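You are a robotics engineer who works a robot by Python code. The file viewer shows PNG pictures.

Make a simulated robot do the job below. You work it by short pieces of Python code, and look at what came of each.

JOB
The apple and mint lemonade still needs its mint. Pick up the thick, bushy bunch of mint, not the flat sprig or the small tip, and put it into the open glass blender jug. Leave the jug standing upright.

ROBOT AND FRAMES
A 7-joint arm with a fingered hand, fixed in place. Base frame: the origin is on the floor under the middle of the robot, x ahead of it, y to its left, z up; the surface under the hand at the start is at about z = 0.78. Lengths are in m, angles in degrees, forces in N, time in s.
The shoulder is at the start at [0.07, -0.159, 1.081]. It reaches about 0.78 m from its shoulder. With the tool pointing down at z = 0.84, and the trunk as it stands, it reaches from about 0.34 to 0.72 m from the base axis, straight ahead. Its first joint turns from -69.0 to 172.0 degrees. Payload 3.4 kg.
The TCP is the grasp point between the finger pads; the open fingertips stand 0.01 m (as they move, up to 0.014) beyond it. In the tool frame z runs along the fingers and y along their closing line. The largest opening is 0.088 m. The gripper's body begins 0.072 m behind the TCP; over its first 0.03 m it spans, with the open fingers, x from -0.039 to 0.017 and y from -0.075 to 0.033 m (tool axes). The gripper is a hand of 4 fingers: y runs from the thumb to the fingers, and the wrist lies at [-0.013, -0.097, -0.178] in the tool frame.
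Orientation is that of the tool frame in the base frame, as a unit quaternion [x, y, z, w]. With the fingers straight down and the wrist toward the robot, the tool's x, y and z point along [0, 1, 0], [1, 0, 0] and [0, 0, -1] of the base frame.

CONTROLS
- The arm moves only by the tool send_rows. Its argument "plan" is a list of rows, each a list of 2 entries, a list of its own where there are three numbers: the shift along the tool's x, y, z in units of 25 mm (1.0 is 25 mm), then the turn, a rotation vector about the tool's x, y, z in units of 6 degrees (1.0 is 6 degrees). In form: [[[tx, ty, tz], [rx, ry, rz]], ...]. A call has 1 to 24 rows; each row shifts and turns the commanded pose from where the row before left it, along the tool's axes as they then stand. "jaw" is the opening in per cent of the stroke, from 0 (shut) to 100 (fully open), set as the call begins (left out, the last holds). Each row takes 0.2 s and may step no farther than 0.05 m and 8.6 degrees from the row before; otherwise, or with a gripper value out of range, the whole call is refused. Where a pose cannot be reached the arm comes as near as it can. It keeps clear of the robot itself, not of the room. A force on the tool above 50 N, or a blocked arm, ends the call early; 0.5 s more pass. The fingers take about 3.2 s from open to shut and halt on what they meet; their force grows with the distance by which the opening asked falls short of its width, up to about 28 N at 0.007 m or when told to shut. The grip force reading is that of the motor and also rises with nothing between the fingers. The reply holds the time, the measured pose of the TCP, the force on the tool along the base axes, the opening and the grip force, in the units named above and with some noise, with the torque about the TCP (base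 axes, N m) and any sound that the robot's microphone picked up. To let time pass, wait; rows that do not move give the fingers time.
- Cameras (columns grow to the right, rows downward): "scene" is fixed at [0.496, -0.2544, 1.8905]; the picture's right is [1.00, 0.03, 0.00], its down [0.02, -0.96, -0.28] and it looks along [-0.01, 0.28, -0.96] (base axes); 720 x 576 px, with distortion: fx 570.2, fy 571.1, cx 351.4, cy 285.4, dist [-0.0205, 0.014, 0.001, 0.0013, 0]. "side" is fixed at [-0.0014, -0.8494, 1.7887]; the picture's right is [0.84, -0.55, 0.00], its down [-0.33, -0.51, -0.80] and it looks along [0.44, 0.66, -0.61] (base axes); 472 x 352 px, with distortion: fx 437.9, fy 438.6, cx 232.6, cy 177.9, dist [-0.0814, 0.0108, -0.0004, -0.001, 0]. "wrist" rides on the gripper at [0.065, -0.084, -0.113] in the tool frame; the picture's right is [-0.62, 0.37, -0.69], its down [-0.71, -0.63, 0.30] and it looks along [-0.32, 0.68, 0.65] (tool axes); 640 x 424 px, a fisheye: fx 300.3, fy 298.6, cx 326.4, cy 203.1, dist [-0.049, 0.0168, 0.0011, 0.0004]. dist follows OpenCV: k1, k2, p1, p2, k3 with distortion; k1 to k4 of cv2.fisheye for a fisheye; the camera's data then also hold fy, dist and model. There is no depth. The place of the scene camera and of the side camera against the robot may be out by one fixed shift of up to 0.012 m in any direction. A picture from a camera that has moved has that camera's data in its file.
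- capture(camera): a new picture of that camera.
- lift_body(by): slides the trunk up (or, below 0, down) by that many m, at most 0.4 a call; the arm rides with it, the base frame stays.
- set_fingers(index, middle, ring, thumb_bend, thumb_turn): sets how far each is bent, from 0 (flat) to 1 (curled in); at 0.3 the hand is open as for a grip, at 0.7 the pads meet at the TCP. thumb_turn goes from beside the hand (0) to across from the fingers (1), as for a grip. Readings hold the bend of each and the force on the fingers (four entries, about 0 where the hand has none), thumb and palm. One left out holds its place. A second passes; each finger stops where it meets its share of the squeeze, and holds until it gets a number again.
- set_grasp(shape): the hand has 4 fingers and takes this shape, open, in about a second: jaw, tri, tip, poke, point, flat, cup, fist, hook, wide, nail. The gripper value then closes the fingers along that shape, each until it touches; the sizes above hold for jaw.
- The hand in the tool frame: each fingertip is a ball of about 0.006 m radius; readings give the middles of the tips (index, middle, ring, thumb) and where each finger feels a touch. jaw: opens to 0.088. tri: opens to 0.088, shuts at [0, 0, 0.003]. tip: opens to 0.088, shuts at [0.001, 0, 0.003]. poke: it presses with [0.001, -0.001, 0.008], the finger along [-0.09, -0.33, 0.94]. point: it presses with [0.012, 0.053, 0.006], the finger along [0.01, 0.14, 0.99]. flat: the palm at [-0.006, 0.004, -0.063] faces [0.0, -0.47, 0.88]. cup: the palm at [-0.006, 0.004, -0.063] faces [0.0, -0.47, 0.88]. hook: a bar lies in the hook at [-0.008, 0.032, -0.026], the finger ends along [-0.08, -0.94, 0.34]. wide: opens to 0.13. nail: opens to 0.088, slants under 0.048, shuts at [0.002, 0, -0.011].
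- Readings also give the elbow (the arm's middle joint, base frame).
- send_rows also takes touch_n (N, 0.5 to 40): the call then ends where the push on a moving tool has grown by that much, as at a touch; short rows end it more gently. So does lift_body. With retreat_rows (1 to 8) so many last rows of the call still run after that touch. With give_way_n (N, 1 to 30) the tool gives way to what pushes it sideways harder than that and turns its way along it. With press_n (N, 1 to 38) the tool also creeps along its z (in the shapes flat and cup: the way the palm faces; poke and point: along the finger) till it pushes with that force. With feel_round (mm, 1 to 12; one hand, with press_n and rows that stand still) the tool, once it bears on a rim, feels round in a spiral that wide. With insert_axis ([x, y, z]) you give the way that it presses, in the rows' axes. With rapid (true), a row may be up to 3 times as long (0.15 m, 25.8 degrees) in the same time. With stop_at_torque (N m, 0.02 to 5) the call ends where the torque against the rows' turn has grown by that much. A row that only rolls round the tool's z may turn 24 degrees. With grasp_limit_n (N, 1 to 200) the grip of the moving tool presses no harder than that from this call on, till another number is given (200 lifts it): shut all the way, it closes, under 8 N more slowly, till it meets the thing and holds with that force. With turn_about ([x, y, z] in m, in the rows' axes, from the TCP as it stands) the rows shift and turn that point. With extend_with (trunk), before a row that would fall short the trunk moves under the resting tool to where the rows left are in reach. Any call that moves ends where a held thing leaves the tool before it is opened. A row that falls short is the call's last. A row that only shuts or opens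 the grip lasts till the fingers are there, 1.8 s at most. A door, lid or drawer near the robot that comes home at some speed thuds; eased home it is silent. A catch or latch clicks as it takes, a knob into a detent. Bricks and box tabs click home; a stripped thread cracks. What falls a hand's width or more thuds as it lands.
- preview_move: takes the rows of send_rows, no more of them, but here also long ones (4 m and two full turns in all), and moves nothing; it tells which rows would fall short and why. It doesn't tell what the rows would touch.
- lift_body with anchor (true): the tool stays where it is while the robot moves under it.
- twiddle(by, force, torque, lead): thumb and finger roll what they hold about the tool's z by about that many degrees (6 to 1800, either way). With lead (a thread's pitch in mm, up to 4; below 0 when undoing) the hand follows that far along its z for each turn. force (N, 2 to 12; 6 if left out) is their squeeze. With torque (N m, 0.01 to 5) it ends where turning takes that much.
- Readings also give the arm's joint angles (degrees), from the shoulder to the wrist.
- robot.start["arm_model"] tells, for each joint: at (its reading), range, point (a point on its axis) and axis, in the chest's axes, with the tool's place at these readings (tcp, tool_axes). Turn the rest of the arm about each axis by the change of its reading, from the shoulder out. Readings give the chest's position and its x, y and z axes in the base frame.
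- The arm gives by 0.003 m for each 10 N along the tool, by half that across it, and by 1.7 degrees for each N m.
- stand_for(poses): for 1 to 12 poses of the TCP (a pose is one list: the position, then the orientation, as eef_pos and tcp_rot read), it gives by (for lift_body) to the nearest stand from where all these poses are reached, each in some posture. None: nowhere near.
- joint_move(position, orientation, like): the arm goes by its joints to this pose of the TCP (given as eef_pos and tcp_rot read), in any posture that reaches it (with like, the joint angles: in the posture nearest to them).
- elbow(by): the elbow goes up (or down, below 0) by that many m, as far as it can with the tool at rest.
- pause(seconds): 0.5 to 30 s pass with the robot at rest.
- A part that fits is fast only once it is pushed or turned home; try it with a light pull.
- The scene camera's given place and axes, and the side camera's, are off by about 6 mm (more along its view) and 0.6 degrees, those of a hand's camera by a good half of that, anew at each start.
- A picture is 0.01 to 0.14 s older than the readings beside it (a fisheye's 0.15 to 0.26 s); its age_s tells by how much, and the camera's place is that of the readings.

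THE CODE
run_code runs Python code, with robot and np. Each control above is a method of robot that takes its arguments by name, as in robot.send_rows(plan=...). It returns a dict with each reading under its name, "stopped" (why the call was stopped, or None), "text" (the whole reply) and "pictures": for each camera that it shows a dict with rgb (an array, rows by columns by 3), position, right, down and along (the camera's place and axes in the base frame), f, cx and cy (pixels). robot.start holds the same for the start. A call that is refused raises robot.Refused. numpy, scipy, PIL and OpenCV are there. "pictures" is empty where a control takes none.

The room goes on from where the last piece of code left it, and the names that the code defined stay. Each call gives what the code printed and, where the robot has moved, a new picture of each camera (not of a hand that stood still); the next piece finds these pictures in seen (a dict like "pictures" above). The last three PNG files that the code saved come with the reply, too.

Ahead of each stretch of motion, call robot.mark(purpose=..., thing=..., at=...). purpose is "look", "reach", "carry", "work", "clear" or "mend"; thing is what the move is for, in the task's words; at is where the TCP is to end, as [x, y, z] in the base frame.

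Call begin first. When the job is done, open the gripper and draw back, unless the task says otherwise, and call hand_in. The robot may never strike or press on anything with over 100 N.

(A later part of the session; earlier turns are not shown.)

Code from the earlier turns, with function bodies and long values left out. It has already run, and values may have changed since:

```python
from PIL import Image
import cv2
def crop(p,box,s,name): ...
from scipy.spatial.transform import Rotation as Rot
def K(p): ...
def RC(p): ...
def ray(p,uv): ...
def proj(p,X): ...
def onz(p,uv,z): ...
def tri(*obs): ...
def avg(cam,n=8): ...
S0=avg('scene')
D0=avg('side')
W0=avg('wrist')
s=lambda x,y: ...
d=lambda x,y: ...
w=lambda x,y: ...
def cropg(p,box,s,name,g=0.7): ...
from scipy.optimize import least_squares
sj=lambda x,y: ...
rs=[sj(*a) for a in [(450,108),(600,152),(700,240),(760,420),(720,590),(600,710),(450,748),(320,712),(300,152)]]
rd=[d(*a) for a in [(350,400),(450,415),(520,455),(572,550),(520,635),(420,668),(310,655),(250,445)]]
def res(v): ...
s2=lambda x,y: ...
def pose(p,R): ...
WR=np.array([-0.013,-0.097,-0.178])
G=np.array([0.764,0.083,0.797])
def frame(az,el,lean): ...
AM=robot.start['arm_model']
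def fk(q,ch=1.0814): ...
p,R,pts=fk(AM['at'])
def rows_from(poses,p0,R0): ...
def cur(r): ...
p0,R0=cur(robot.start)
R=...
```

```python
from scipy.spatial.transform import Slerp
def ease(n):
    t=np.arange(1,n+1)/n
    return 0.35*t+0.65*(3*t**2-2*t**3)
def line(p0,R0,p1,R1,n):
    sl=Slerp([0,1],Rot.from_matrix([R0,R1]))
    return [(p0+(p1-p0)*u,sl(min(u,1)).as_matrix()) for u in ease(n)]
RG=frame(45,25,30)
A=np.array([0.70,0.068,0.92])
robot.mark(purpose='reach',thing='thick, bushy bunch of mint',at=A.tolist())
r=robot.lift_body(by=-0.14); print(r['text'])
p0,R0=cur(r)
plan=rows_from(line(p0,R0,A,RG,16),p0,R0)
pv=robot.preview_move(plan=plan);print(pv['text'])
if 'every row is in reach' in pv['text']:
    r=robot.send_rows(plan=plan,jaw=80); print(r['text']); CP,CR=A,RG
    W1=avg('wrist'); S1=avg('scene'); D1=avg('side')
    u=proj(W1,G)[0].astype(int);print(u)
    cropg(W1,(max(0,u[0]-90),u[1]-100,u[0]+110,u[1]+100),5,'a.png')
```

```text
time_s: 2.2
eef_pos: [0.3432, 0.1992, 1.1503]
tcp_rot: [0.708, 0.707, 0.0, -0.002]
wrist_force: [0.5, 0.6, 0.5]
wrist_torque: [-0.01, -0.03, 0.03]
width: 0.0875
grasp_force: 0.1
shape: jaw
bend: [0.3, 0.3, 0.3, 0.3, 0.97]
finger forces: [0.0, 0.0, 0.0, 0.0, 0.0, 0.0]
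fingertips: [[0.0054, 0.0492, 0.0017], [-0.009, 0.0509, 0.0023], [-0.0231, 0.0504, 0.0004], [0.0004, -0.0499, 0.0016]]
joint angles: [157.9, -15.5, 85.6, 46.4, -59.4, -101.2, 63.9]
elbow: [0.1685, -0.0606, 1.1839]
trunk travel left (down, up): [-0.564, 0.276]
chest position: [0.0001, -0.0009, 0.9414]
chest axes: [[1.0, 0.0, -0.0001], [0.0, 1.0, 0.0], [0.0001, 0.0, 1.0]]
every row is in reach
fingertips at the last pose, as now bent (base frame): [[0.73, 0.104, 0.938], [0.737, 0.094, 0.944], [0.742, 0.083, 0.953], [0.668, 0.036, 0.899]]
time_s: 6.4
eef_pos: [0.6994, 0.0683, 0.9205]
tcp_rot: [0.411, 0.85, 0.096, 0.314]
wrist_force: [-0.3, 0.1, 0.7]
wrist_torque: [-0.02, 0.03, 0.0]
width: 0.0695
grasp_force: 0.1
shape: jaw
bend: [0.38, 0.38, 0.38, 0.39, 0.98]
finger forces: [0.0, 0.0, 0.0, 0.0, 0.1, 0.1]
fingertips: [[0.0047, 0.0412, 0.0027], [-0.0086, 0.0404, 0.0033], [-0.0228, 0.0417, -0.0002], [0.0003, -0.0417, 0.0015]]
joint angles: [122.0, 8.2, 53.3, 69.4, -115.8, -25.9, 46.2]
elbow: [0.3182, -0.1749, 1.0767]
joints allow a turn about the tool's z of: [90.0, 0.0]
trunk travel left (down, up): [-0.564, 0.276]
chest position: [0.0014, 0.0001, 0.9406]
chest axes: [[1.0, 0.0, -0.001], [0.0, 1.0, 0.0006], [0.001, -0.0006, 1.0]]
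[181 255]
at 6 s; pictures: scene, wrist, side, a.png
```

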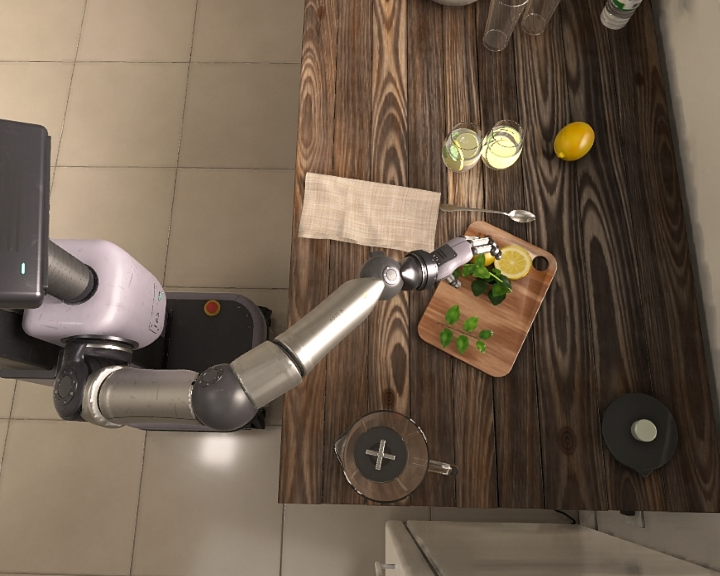

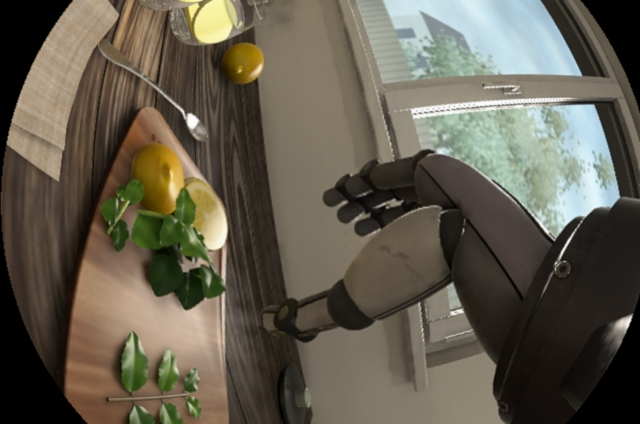

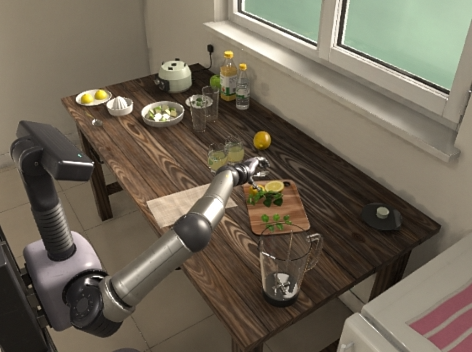

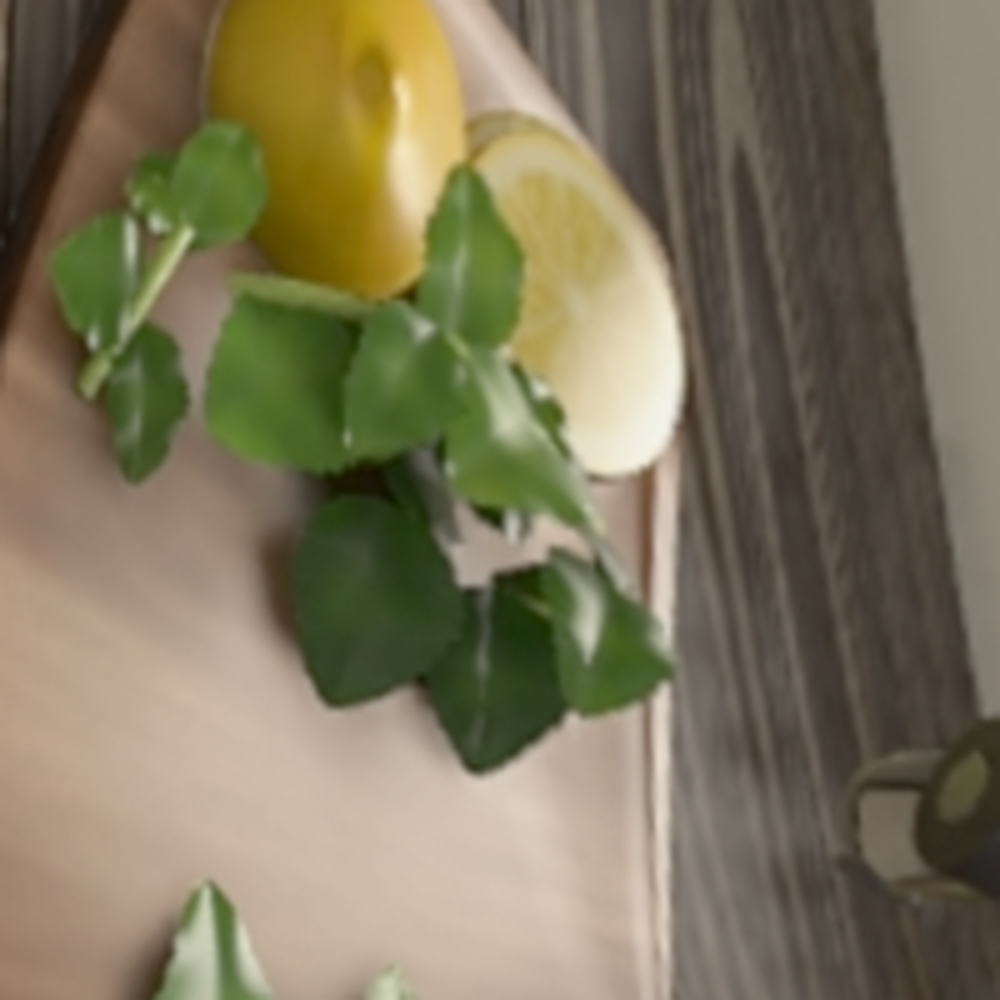

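```python
r1=r
def tips(r):
    p,R=cur(r); return p+np.array(r['fingertips'])@R.T
def over(p,box,s,name,pts,g=0.7,rad=4):
    a=(255*(p['rgb']/255.)**g).astype(np.uint8)
    im=Image.fromarray(a).crop(box)
    im=np.array(im.resize((im.width*s,im.height*s),Image.LANCZOS))
    for i,u in enumerate(proj(p,pts)):
        c=(int((u[0]-box[0]+.5)*s),int((u[1]-box[1]+.5)*s))
        cv2.circle(im,c,rad,(255,0,0),-1);cv2.putText(im,str(i),(c[0]+6,c[1]),0,.6,(255,0,255),2)
    Image.fromarray(im).save(name)
T=tips(r1);print(T.round(4))
over(S1,(430,220,520,300),10,'a.png',T)
over(W1,(240,150,440,350),5,'b.png',T)
over(D1,(225,145,290,210),14,'c.png',T)
```

```text
[[0.7252 0.0981 0.9336]
 [0.7312 0.0874 0.9389]
 [0.7365 0.0778 0.9486]
 [0.6735 0.0416 0.9016]]
at 6 s; pictures: a.png, b.png, c.png
```

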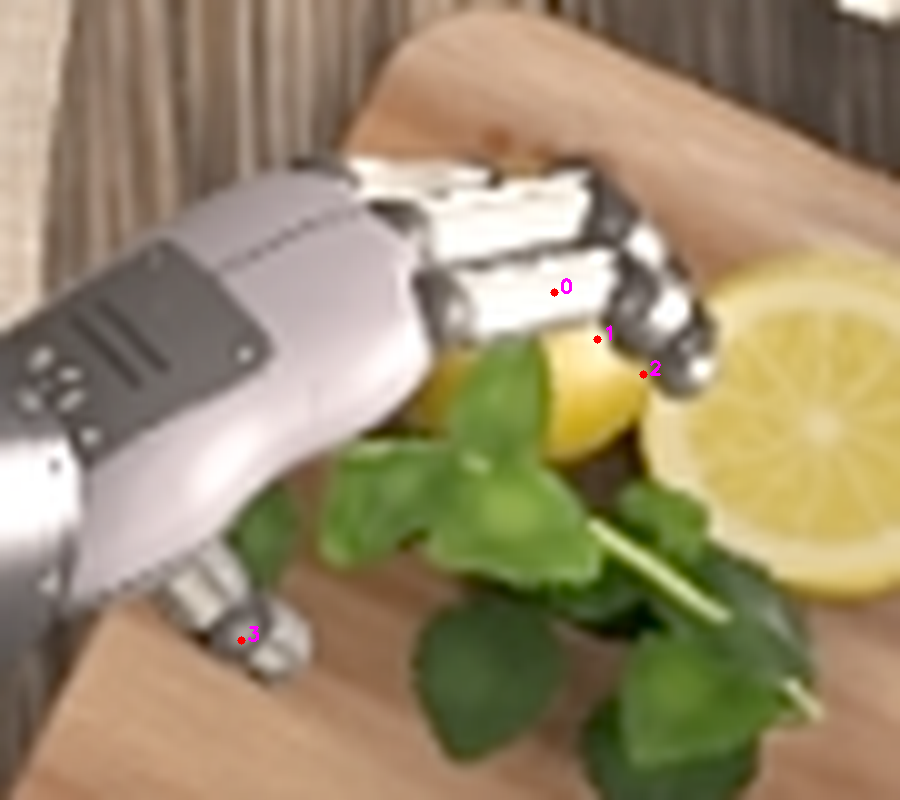

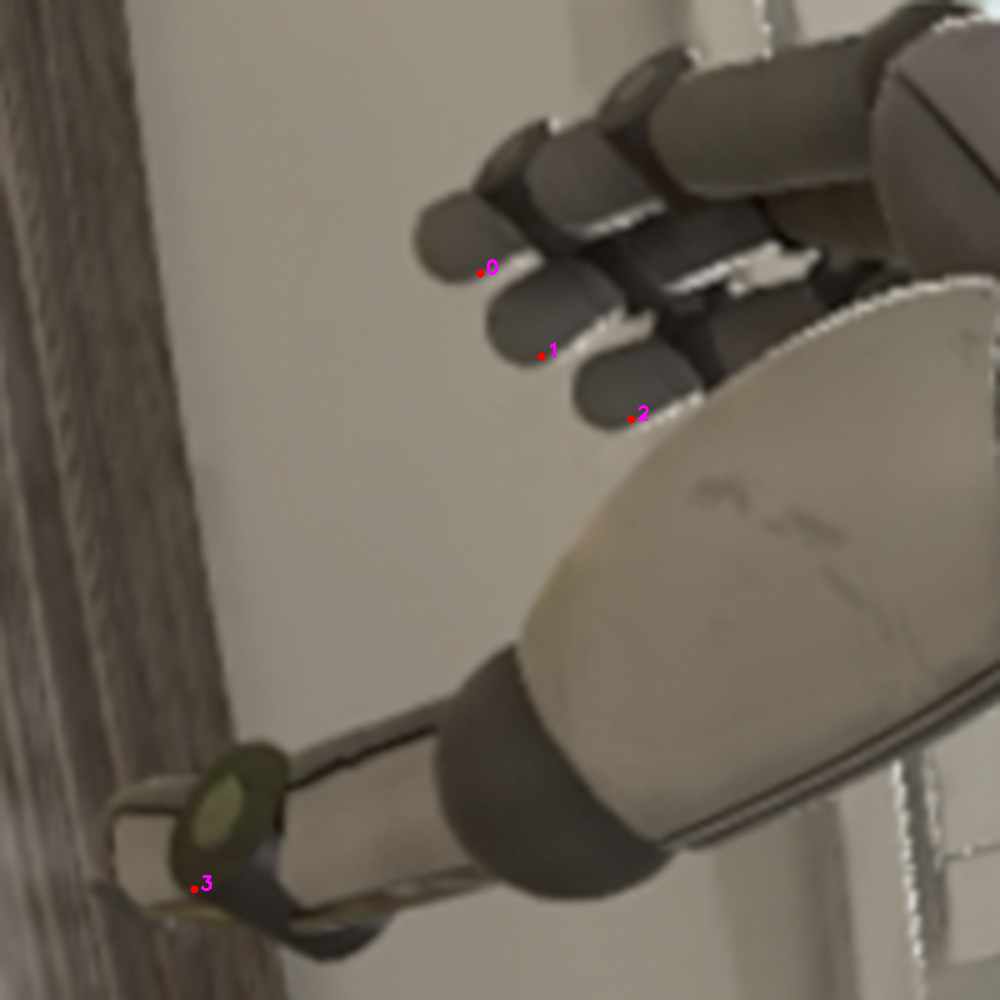

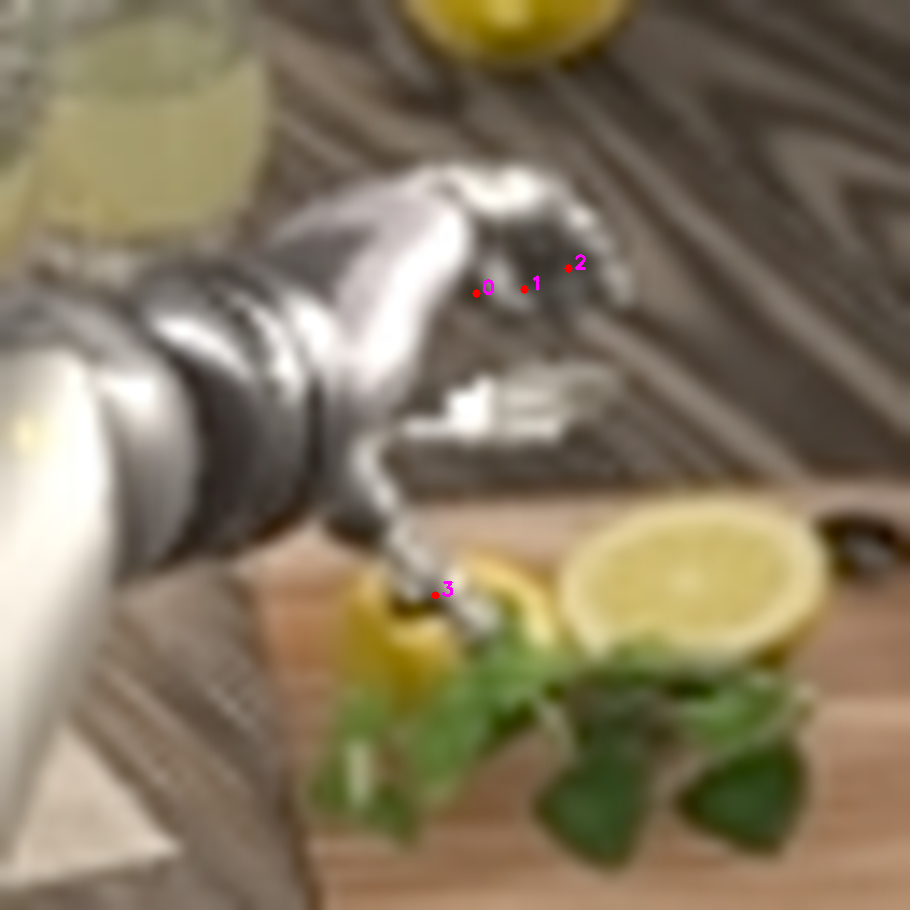

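```python
def cc(x0,y0,s): return lambda x,y:(x0+(x+.5)/s-.5,y0+(y+.5)/s-.5)
cS=cc(440,230,10);cW1=cc(91,155,5);cD=cc(240,175,18);cW0=cc(245,165,15)
pS,RS=cur(robot.start); p1,R1=cur(r1)
VIEW={'S':(S0,0,None),'D':(D0,1,None),'W0':(W0,2,RS),'W1':(W1,2,R1)}
F={}
def add(n,S=None,W1=None,D=None,W0=None):
    F[n]={k:f(*v) for k,f,v in (('S',cS,S),('W1',cW1,W1),('D',cD,D),('W0',cW0,W0)) if v}
add('dark1tip',(362,660),(333,706),(520,575),(545,782))
add('dark2tip',(552,752),(477,773),(730,558),(697,720))
add('toptip',(428,232),(463,166),(352,218),(405,375))
add('nipple',(355,187),(372,80),(240,262),(285,415))
add('lem2',(724,326),(580,298),(617,210),(552,258))
add('st_end',(123,425),(86,392));add('st_node',(200,320),(187,232))
add('st_leaf',(168,488),(135,483),(258,545),(315,785))
add('stemend',(720,615),(660,635),(770,350))
add('midtip',(538,665),(583,714))
add('leftcorner',(238,347),(232,283))
add('leaf2corner',(328,452),(350,452))
add('head',(375,362),(425,325))
F['sprig']={'S':s(162,675),'W1':(108,399)}
F['sprigleaf']={'S':s(283,570),'W1':cW1(208,882)}
F['lemon']={'S':(574,141),'W1':(243,63),'D':(262,140.5),'W0':(249,89)}
F['spoon']={'S':s(752,45),'W1':(206,139),'D':d(272,48)}
c1=cc(430,220,10);c2=cc(225,145,14);c3=cc(240,150,5)
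KN=[('S',c1(686,368),T[2]),('S',c1(281,650),T[3]),('D',c2(612,292),T[2]),('D',c2(478,622),T[3]),('W1',c3(460,238),T[0]),('W1',c3(530,322),T[1]),('W1',c3(615,388),T[2]),('W1',c3(175,850),T[3])]
def corr(p,c,Rt=None):
    q=dict(p);dt=c[:3];dr=c[3:]
    if Rt is not None: dt=Rt@dt;dr=Rt@dr
    M=Rot.from_rotvec(dr).as_matrix()
    q['position']=p['position']+dt
    for k in('right','down','along'):q[k]=M@p[k]
    return q
def BA():
    names=list(F)
    X0=np.array([tri(*[(VIEW[k][0],v) for k,v in F[n].items()])[0] for n in names])
    def res(v):
        C=v[:18].reshape(3,6);X=v[18:].reshape(-1,3)
        cams={k:corr(p,C[i],Rt) for k,(p,i,Rt) in VIEW.items()}
        o=[]
        for n,x in zip(names,X):
            for k,uv in F[n].items(): o+=list((proj(cams[k],x)[0]-uv)/(0.5 if k in('S','D','W0') else 1.0))
        for k,uv,x in KN: o+=list((proj(cams[k],x)[0]-uv)/(0.5 if k in('S','D') else 1.0))
        o+=list((C[:2,:3]/.008).ravel())+list((C[:2,3:]/.008).ravel())+list(C[2,:3]/.003)+list(C[2,3:]/.005)
        return np.array(o)
    o=least_squares(res,np.r_[np.zeros(18),X0.ravel()],loss='soft_l1',x_scale=.01)
    C=o.x[:18].reshape(3,6);print(C.round(4),np.sqrt(np.mean(o.fun**2)))
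    cams={k:corr(p,C[i],Rt) for k,(p,i,Rt) in VIEW.items()}
    XX=dict(zip(names,o.x[18:].reshape(-1,3)))
    for n,x in XX.items(): print(n,x.round(4),{k:round(float(np.linalg.norm(proj(cams[k],x)[0]-uv)),1) for k,uv in F[n].items()})
    for k,uv,x in KN: print(k,(proj(cams[k],x)[0]-uv).round(1))
    return C,cams,XX
C,cams,XX=BA()
def rectify(p,at,fovm,size=900,g=0.65):
    o=p['position'];z=at-o;dist=np.linalg.norm(z);z/=dist
    x=np.cross(z,[0,0,1.]);x/=np.linalg.norm(x);y=np.cross(z,x)
    f=size*dist/fovm
    u,v=np.meshgrid(np.arange(size)-size/2,np.arange(size)-size/2)
    Pn=o+z+u[...,None]/f*x+v[...,None]/f*y
    m=proj(p,Pn.reshape(-1,3)).reshape(size,size,2).astype(np.float32)
    a=(255*(p['rgb']/255.)**g).astype(np.uint8)
    return dict(rgb=cv2.remap(a,m[...,0],m[...,1],cv2.INTER_LANCZOS4),position=o,right=x,down=y,along=z,f=f,fy=f,cx=size/2,cy=size/2,dist=np.zeros(5),model='radial')
V1=rectify(cams['W1'],np.array([.755,.088,.805]),.15);Image.fromarray(V1['rgb']).save('a.png')
```

```text
[[ 0.0034  0.0115 -0.0241 -0.0018  0.0073 -0.0061]
 [-0.0063  0.0031  0.0003  0.0046 -0.0015  0.0013]
 [-0.0026 -0.002   0.0001 -0.0032 -0.0037  0.0071]] 0.68932290158169
dark1tip [0.728  0.0511 0.7933] {'S': 0.0, 'W1': 0.7, 'D': 0.2, 'W0': 0.5}
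dark2tip [0.7642 0.0333 0.7933] {'S': 0.1, 'W1': 0.5, 'D': 0.2, 'W0': 0.6}
toptip [0.738  0.128  0.8257] {'S': 0.3, 'W1': 0.8, 'D': 0.9, 'W0': 1.0}
nipple [0.7243 0.1397 0.8179] {'S': 0.6, 'W1': 1.3, 'D': 1.0, 'W0': 1.5}
lem2 [0.7975 0.1148 0.812 ] {'S': 0.2, 'W1': 0.6, 'D': 0.3, 'W0': 0.2}
st_end [0.6827 0.097  0.7946] {'S': 0.4, 'W1': 0.5}
st_node [0.6972 0.1174 0.8025] {'S': 0.1, 'W1': 0.2}
st_leaf [0.6913 0.0855 0.7934] {'S': 0.1, 'W1': 0.5, 'D': 0.3, 'W0': 0.4}
stemend [0.7896 0.0524 0.8225] {'S': 0.5, 'W1': 0.8, 'D': 0.5}
midtip [0.7552 0.0431 0.8226] {'S': 0.2, 'W1': 0.3}
leftcorner [0.704  0.1109 0.8048] {'S': 0.0, 'W1': 0.0}
leaf2corner [0.7192 0.0872 0.8118] {'S': 0.2, 'W1': 0.2}
head [0.7269 0.1034 0.8225] {'S': 0.5, 'W1': 0.6}
sprig [ 0.6516 -0.0022  0.7926] {'S': 0.5, 'W1': 0.6}
sprigleaf [0.6904 0.0321 0.7943] {'S': 0.0, 'W1': 0.0}
lemon [0.9387 0.3768 0.8202] {'S': 0.2, 'W1': 0.2, 'D': 0.2, 'W0': 0.2}
spoon [0.8559 0.2188 0.7901] {'S': 0.2, 'W1': 1.6, 'D': 0.4}
S [0.4 0.2]
S [-0.3 -0.3]
D [-0.3  0.2]
D [-0.2  0. ]
W1 [0.6 0.5]
W1 [-1.2  0.2]
W1 [-0.1 -0.3]
W1 [ 0.3 -0. ]
at 6 s; pictures: a.png
```

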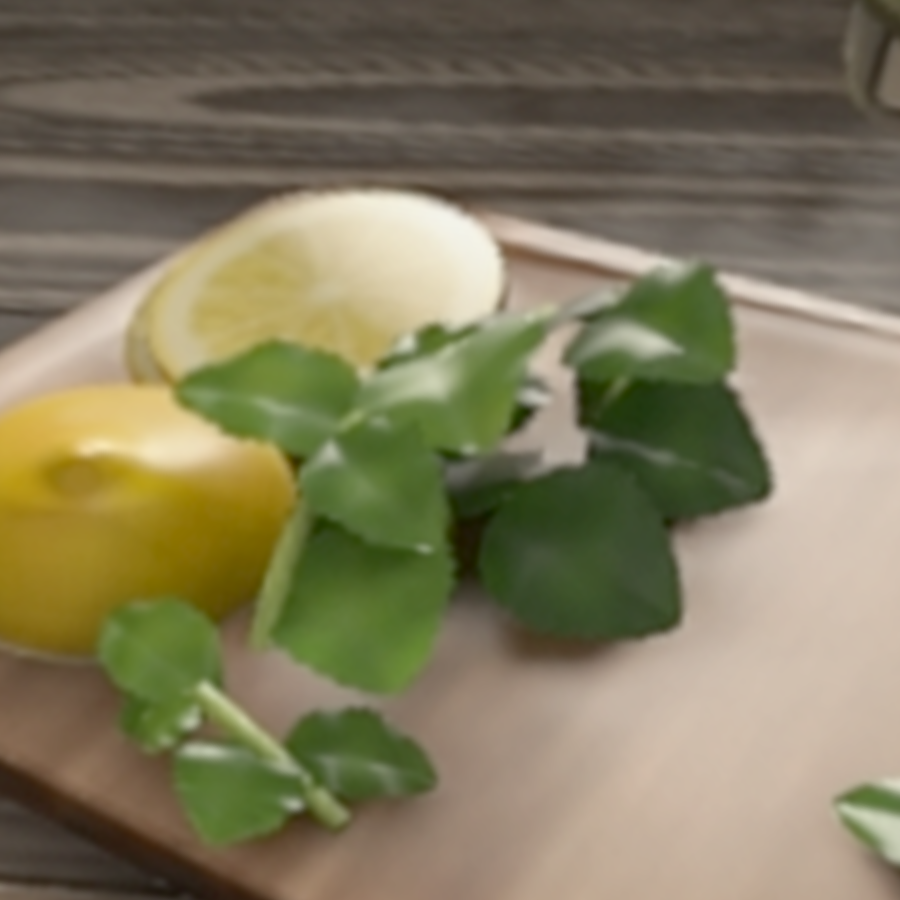

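```python
Sc,Dc=cams['S'],cams['D']
LS=[cS(*a) for a in [(545,325),(590,225),(720,172),(850,215),(905,320),(860,430),(730,490),(620,440)]]
LW=[(150,335),(200,260),(290,205),(370,190),(460,208),(503,270),(480,318),(170,378)]
LD=[cD(*a) for a in [(452,220),(520,135),(650,105),(760,130),(790,185),(720,275)]]
def res(v):
    c=v[:3];n=np.array([v[3],v[4],1]);n/=np.linalg.norm(n);o=[]
    for p,L in((Sc,LS),(V1,LW),(Dc,LD)):
        for uv in L:
            a,dd=ray(p,uv);X=a+dd*((c-a)@n)/(dd@n);o.append(np.linalg.norm(X-c)-v[5])
    return o
o=least_squares(res,[.7975,.115,.812,-.2,-.2,.035]);LF=o.x;print(LF.round(4),np.abs(o.fun).max())
def res(v):
    out=[]
    for p,L in((Sc,rs),(Dc,rd)):
        for uv in L:
            X=onz(p,uv,v[2]); out.append(np.hypot(X[0]-v[0],X[1]-v[1])-v[3])
    return out
JUG=least_squares(res,[.55,-.27,.98,.07]).x;print('jug',JUG.round(4),tri((Sc,sj(424,418)),(Dc,d(362,850)),(cams['W0'],(332,338))))
print('far leaf',tri((Sc,cS(565,400)),(V1,(425,328))))
TP=np.array(r1['fingertips'])
G=np.array([0.747,0.073,0.809])
for c in [(48,12,30),(48,15,25),(48,15,30),(45,18,22),(45,20,15)]:
    R=frame(*c);wp=G+R@WR;t=G+TP@R.T
    print(c,'reach',np.linalg.norm(wp-[.0713,-.1587,.941]).round(3),'cam',(G+R@[.065,-.084,-.113]).round(3));print(t.round(3),'lemon face z',[round(LF[2]-LF[3]*(a[0]-LF[0])-LF[4]*(a[1]-LF[1]),3) for a in t[:3]])
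R=frame(48,15,26);t=np.vstack([G+TP@R.T,G])
over(Sc,(440,230,540,315),10,'a.png',t);over(V1,(0,0,900,900),1,'b.png',t,g=1)
```

```text
[ 0.7984  0.1148  0.8116 -0.1541  0.1643  0.0341] 0.0026171182848517063
jug [ 0.542  -0.2488  0.9835  0.0665] (array([ 0.5417, -0.2531,  0.8091]), [0.0049, 0.0028, 0.003])
far leaf (array([0.7623, 0.0937, 0.8244]), [0.0011, 0.0011])
(48, 12, 30) reach 0.564 cam [0.599 0.077 0.855]
[[0.773 0.105 0.813]
 [0.78  0.096 0.819]
 [0.787 0.088 0.829]
 [0.72  0.043 0.799]] lemon face z [np.float64(0.809), np.float64(0.812), np.float64(0.814)]
(48, 15, 25) reach 0.564 cam [0.6  0.07 0.86]
[[0.772 0.106 0.815]
 [0.78  0.096 0.82 ]
 [0.788 0.087 0.829]
 [0.721 0.043 0.797]] lemon face z [np.float64(0.809), np.float64(0.812), np.float64(0.814)]
(48, 15, 30) reach 0.558 cam [0.598 0.076 0.85 ]
[[0.772 0.105 0.815]
 [0.78  0.096 0.821]
 [0.787 0.088 0.831]
 [0.721 0.043 0.797]] lemon face z [np.float64(0.809), np.float64(0.812), np.float64(0.814)]
(45, 18, 22) reach 0.56 cam [0.6   0.071 0.86 ]
[[0.773 0.104 0.818]
 [0.781 0.094 0.822]
 [0.788 0.084 0.83 ]
 [0.719 0.045 0.795]] lemon face z [np.float64(0.81), np.float64(0.812), np.float64(0.815)]
(45, 20, 15) reach 0.565 cam [0.604 0.06  0.867]
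[[0.773 0.104 0.819]
 [0.781 0.094 0.822]
 [0.789 0.084 0.829]
 [0.72  0.046 0.793]] lemon face z [np.float64(0.809), np.float64(0.812), np.float64(0.815)]
at 6 s; pictures: a.png, b.png
```

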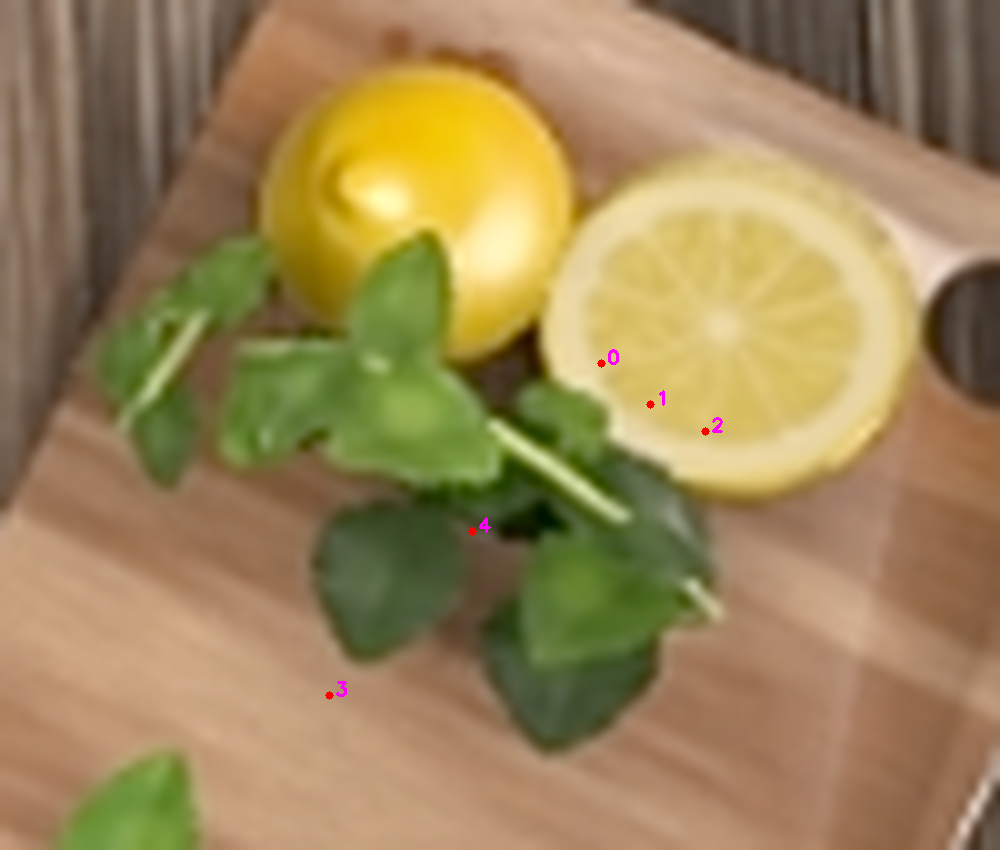

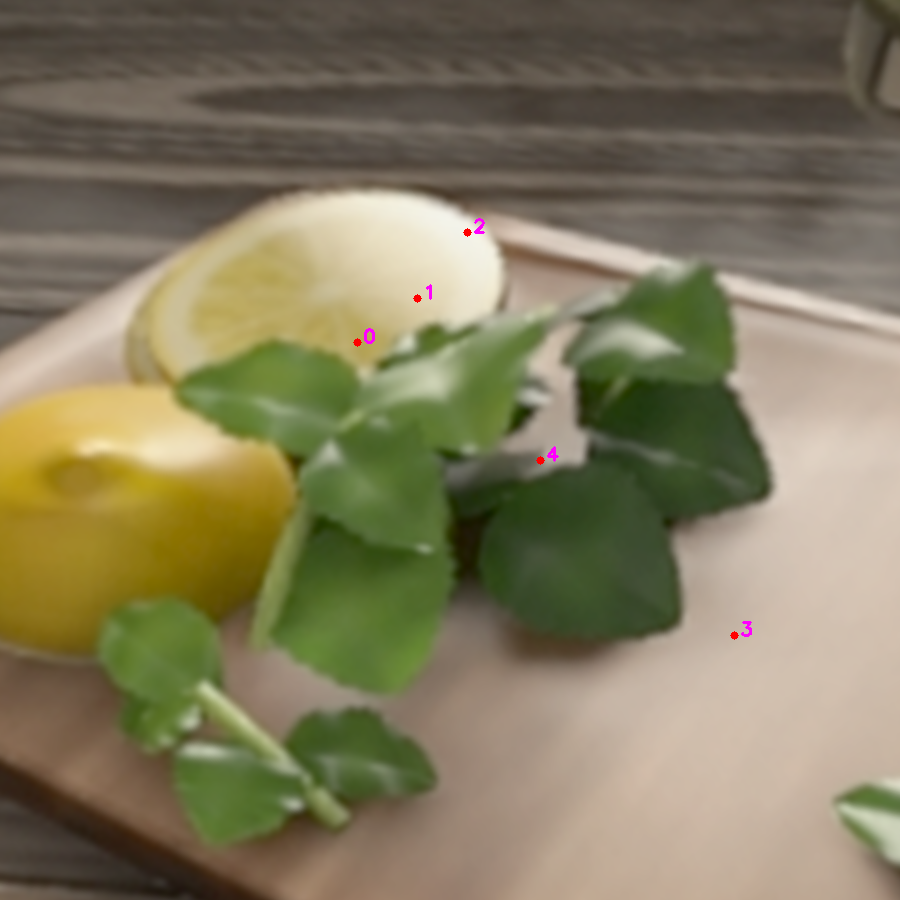

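```python
G=np.array([0.742,0.075,0.8125]);RG=frame(48,15,24)
B=G+[-0.004,0,0.042]
for X in(G,B):print(np.linalg.norm(X+RG@WR-[.0713,-.1587,.941]))
plan=rows_from(line(CP,CR,B,RG,7),CP,CR)
pv=robot.preview_move(plan=plan+rows_from([(G,RG)],B,RG));print(pv['text'])
if 'every row is in reach' in pv['text']:
    robot.mark(purpose='reach',thing='thick, bushy bunch of mint',at=G.tolist())
    r=robot.send_rows(plan=plan,jaw=80); print(r['text']); CP,CR=B,RG; r2=r
    W2=avg('wrist'); S2=avg('scene'); D2=avg('side')
    W2c=corr(W2,C[2],cur(r2)[1])
    V2=rectify(W2c,np.array([.745,.08,.82]),.16)
    t=np.vstack([G+TP@RG.T,G]+[XX[k] for k in('dark1tip','dark2tip','toptip','nipple','st_end','stemend','leftcorner','head')])
    over(V2,(0,0,900,900),1,'a.png',t,g=1)
    over(corr(S2,C[0]),(440,230,540,315),10,'b.png',tips(r2))
```

```text
0.5611204971964151
0.5595396931977914
every row is in reach
fingertips at the last pose, as now bent (base frame): [[0.766, 0.108, 0.82], [0.775, 0.098, 0.825], [0.783, 0.09, 0.834], [0.715, 0.045, 0.801]]
time_s: 8.2
eef_pos: [0.7371, 0.0767, 0.855]
tcp_rot: [0.372, 0.896, 0.044, 0.238]
wrist_force: [-0.8, -0.2, -0.3]
wrist_torque: [0.0, -0.01, 0.02]
width: 0.0695
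grasp_force: 0.2
shape: jaw
bend: [0.38, 0.38, 0.38, 0.39, 0.98]
finger forces: [0.1, 0.0, 0.1, 0.1, 0.0, 0.0]
fingertips: [[0.0047, 0.0412, 0.0027], [-0.0086, 0.0404, 0.0033], [-0.0228, 0.0417, -0.0002], [0.0003, -0.0417, 0.0015]]
joint angles: [104.0, -0.8, 65.3, 37.6, -77.1, -31.2, -9.9]
elbow: [0.3425, -0.1293, 0.9976]
joints allow a turn about the tool's z of: [0.0, 0.0]
trunk travel left (down, up): [-0.564, 0.276]
chest position: [0.0017, 0.0002, 0.9406]
chest axes: [[1.0, 0.0, -0.0013], [0.0, 1.0, 0.0004], [0.0013, -0.0004, 1.0]]
at 8 s; pictures: scene, wrist, side, a.png, b.png
```

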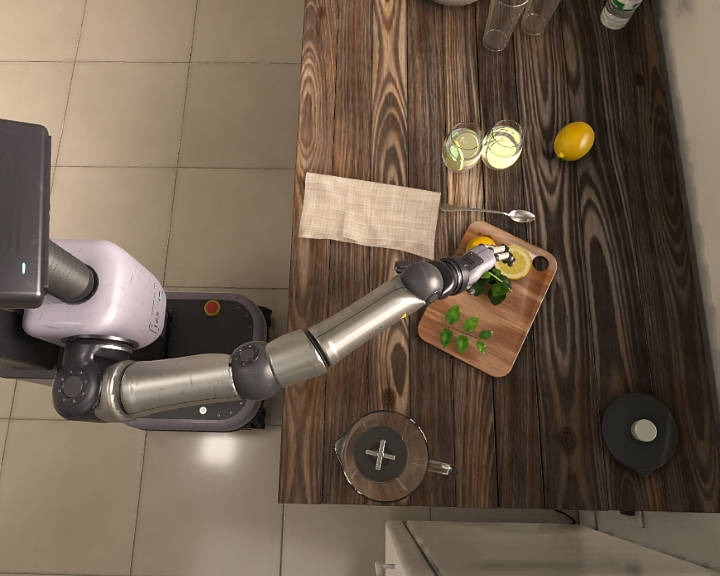

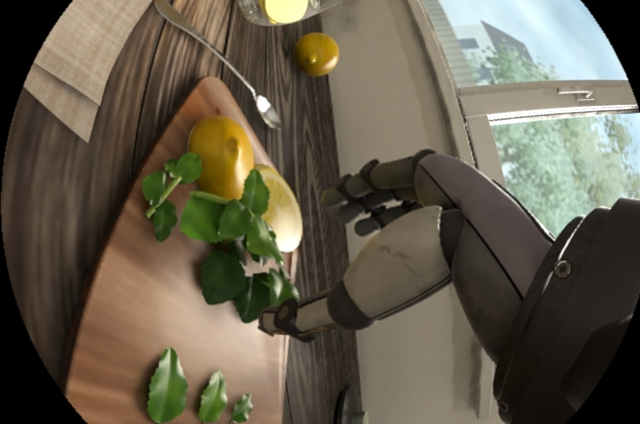

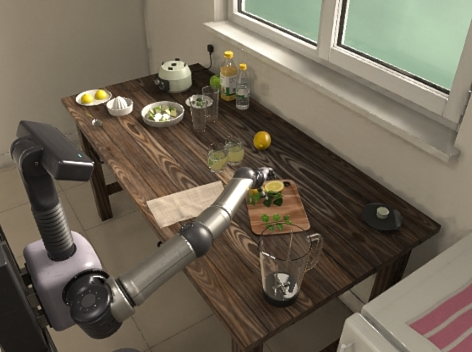

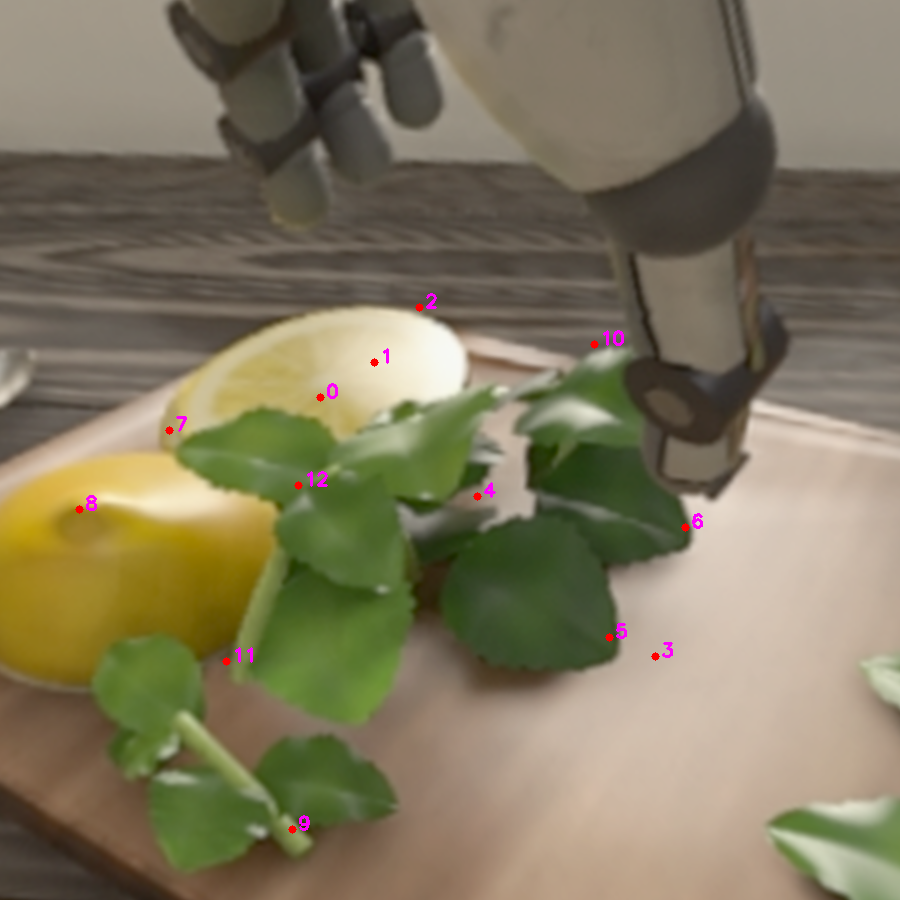

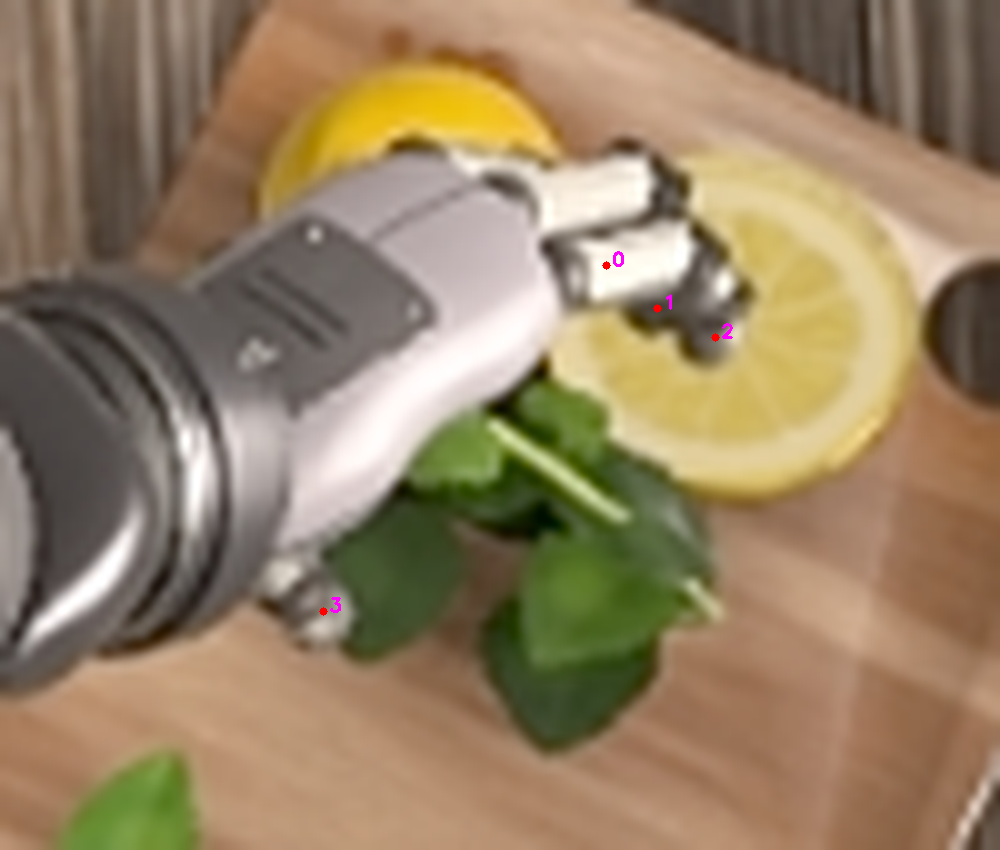

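```python
G=np.array([0.742,0.074,0.811])
plan=rows_from(line(CP,CR,G,RG,6),CP,CR)
robot.mark(purpose='reach',thing='thick, bushy bunch of mint',at=G.tolist())
r=robot.send_rows(plan=plan,touch_n=2.5); print(r['stopped'],r['text']); CP,CR=G,RG; r3=r
def look(r,fov=.16,n=4):
    global Wn,Sn,Dn,Vn
    p,R=cur(r)
    Wn=corr(avg('wrist',n),C[2],R);Sn=corr(avg('scene',n),C[0]);Dn=corr(avg('side',n),C[1])
    Vn=rectify(Wn,p+[0,0,.005],fov);over(Vn,(0,0,900,900),1,'a.png',tips(r),g=1)
    u=proj(Sn,p)[0].astype(int);over(Sn,(u[0]-55,u[1]-50,u[0]+55,u[1]+50),8,'b.png',tips(r))
    u=proj(Dn,p)[0].astype(int);over(Dn,(u[0]-35,u[1]-30,u[0]+35,u[1]+30),12,'c.png',tips(r))
look(r)
```

```text
None time_s: 10.4
eef_pos: [0.7423, 0.0751, 0.8118]
tcp_rot: [0.372, 0.896, 0.044, 0.239]
wrist_force: [0.1, 0.4, 0.2]
wrist_torque: [-0.01, -0.04, -0.01]
width: 0.0695
grasp_force: 0.1
shape: jaw
bend: [0.38, 0.38, 0.38, 0.39, 0.98]
finger forces: [0.0, 0.1, 0.1, 0.1, 0.0, 0.0]
fingertips: [[0.0047, 0.0412, 0.0027], [-0.0086, 0.0404, 0.0033], [-0.0228, 0.0417, -0.0002], [0.0003, -0.0417, 0.0015]]
joint angles: [99.9, -1.4, 62.5, 36.6, -77.8, -26.6, -9.0]
elbow: [0.346, -0.1266, 0.9753]
joints allow a turn about the tool's z of: [0.0, 0.0]
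trunk travel left (down, up): [-0.564, 0.276]
chest position: [0.0017, 0.0002, 0.9406]
chest axes: [[1.0, 0.0, -0.0012], [0.0, 1.0, 0.0005], [0.0012, -0.0005, 1.0]]
at 10 s; pictures: scene, wrist, side, a.png, b.png, c.png
```

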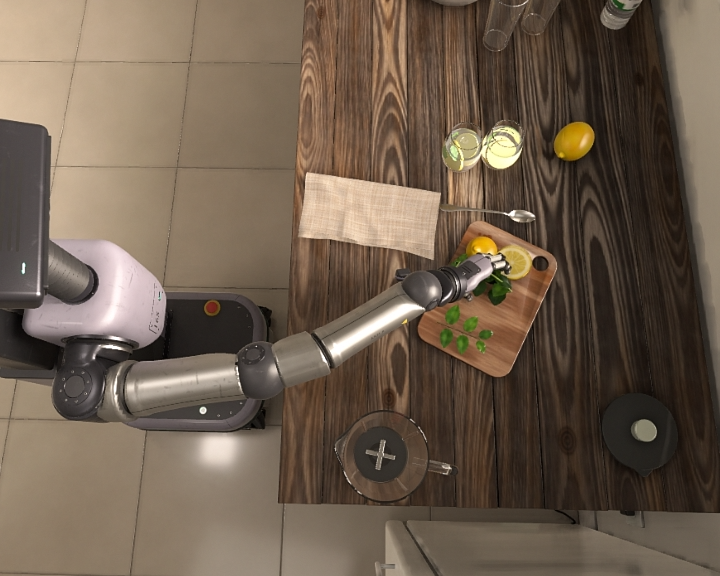

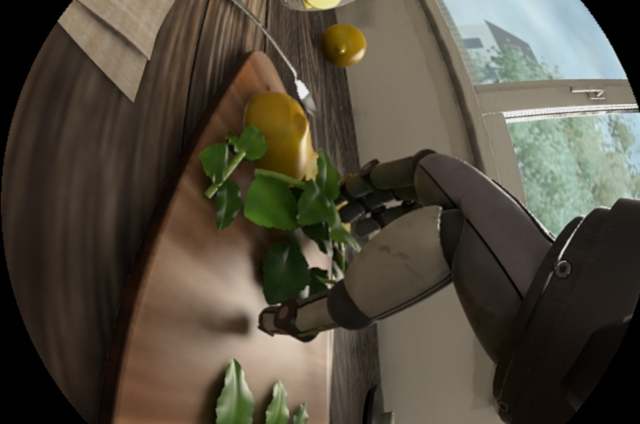

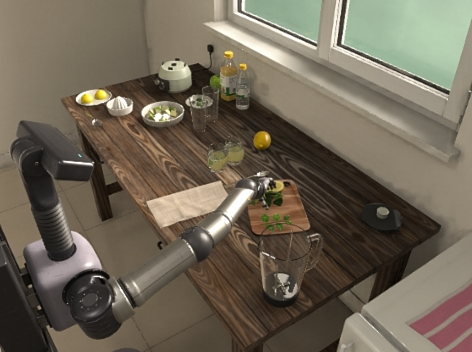

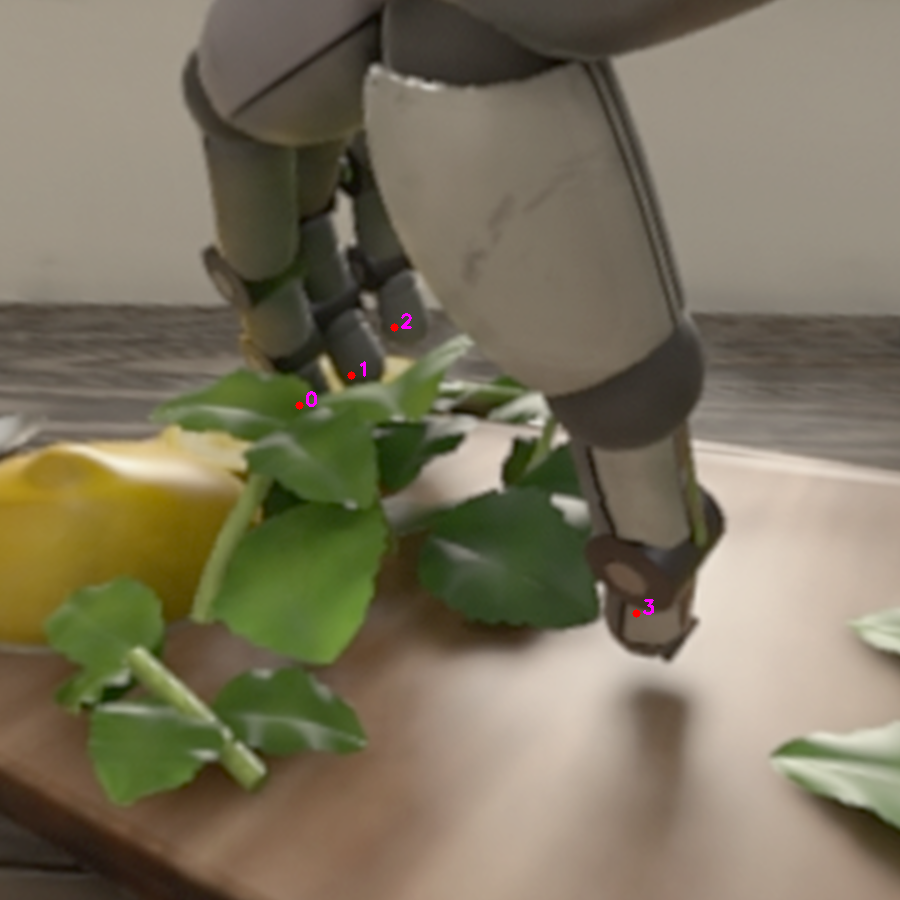

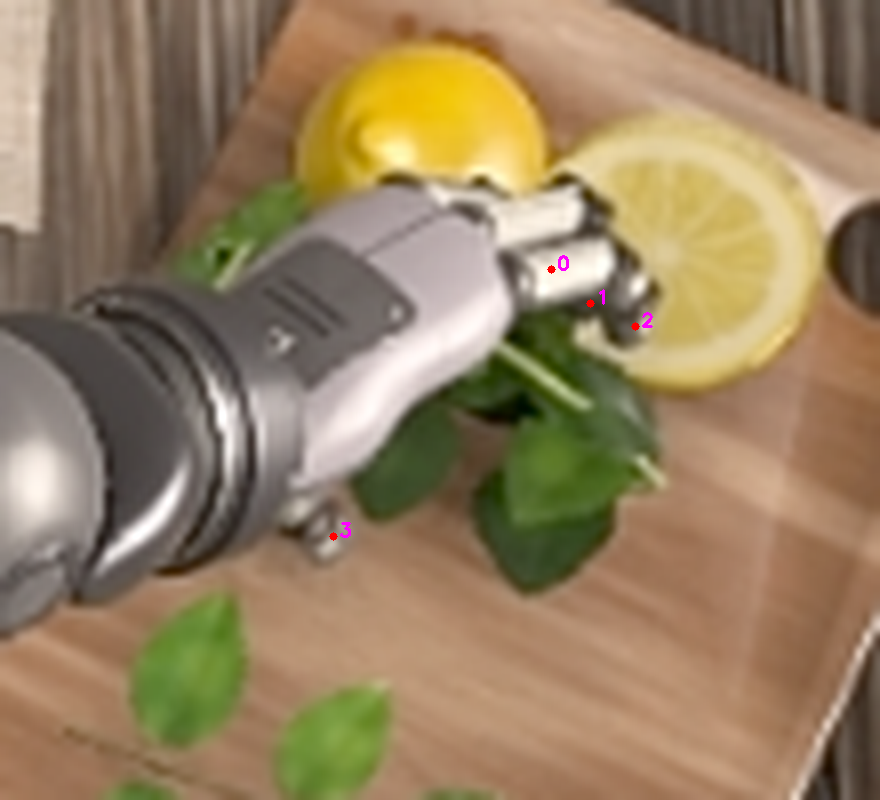

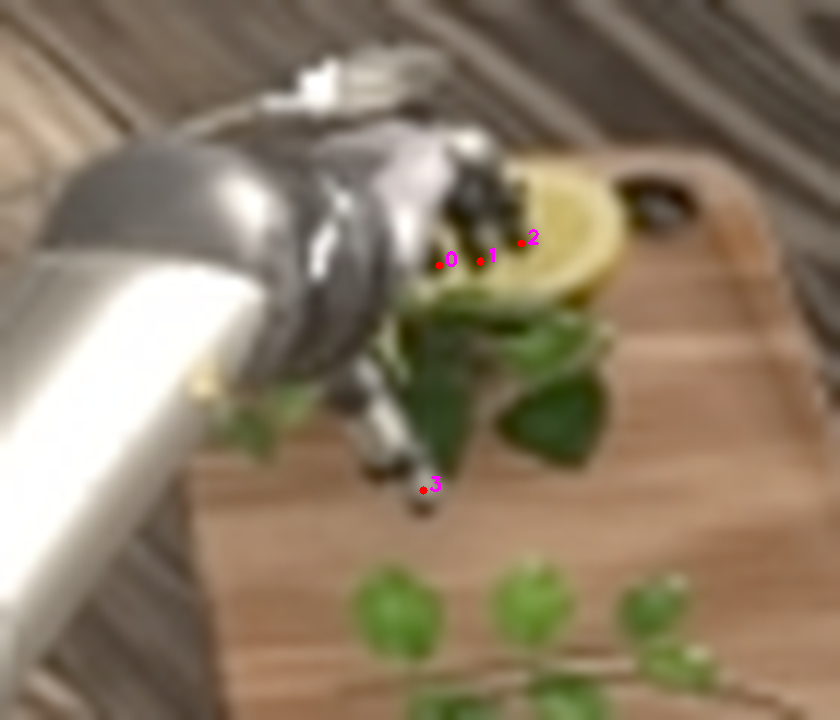

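```python
G2=G+[0,0,-0.002]
plan=rows_from(line(CP,CR,G2,RG,3),CP,CR)+[[[0,0,0],[0,0,0]]]*10
robot.mark(purpose='reach',thing='thick, bushy bunch of mint',at=G2.tolist())
r=robot.send_rows(plan=plan,jaw=0,grasp_limit_n=6); print(r['stopped'],r['text']); CP,CR=G2,RG; r4=r
look(r)
```

```text
None time_s: 14.1
eef_pos: [0.7424, 0.0752, 0.8134]
tcp_rot: [0.372, 0.896, 0.044, 0.24]
wrist_force: [-1.1, 0.7, 3.4]
mean force: [-0.59, -0.01, 3.77]
wrist_torque: [0.0, 0.06, -0.03]
width: 0.0456
grasp_force: 5.1
shape: jaw
bend: [0.5, 0.45, 0.53, 0.5, 1.0]
finger forces: [1.3, 2.9, 0.0, 0.1, 4.4, 0.0]
fingertips: [[0.0059, 0.0276, 0.0027], [-0.0093, 0.0332, 0.0042], [-0.0224, 0.0247, 0.0], [-0.001, -0.0273, 0.0013]]
touch: [[0.0018, 0.0265, 0.0061], [-0.0085, 0.0323, 0.0102], -, [0.0026, -0.0298, 0.0085]]
joint angles: [99.8, -1.6, 62.5, 36.3, -77.7, -26.7, -9.2]
elbow: [0.3478, -0.124, 0.9745]
joints allow a turn about the tool's z of: [0.0, 0.0]
trunk travel left (down, up): [-0.564, 0.276]
chest position: [0.0003, -0.0009, 0.9415]
chest axes: [[1.0, 0.0, -0.0003], [0.0, 1.0, 0.0005], [0.0003, -0.0005, 1.0]]
at 14 s; pictures: scene, wrist, side, a.png, b.png, c.png
```

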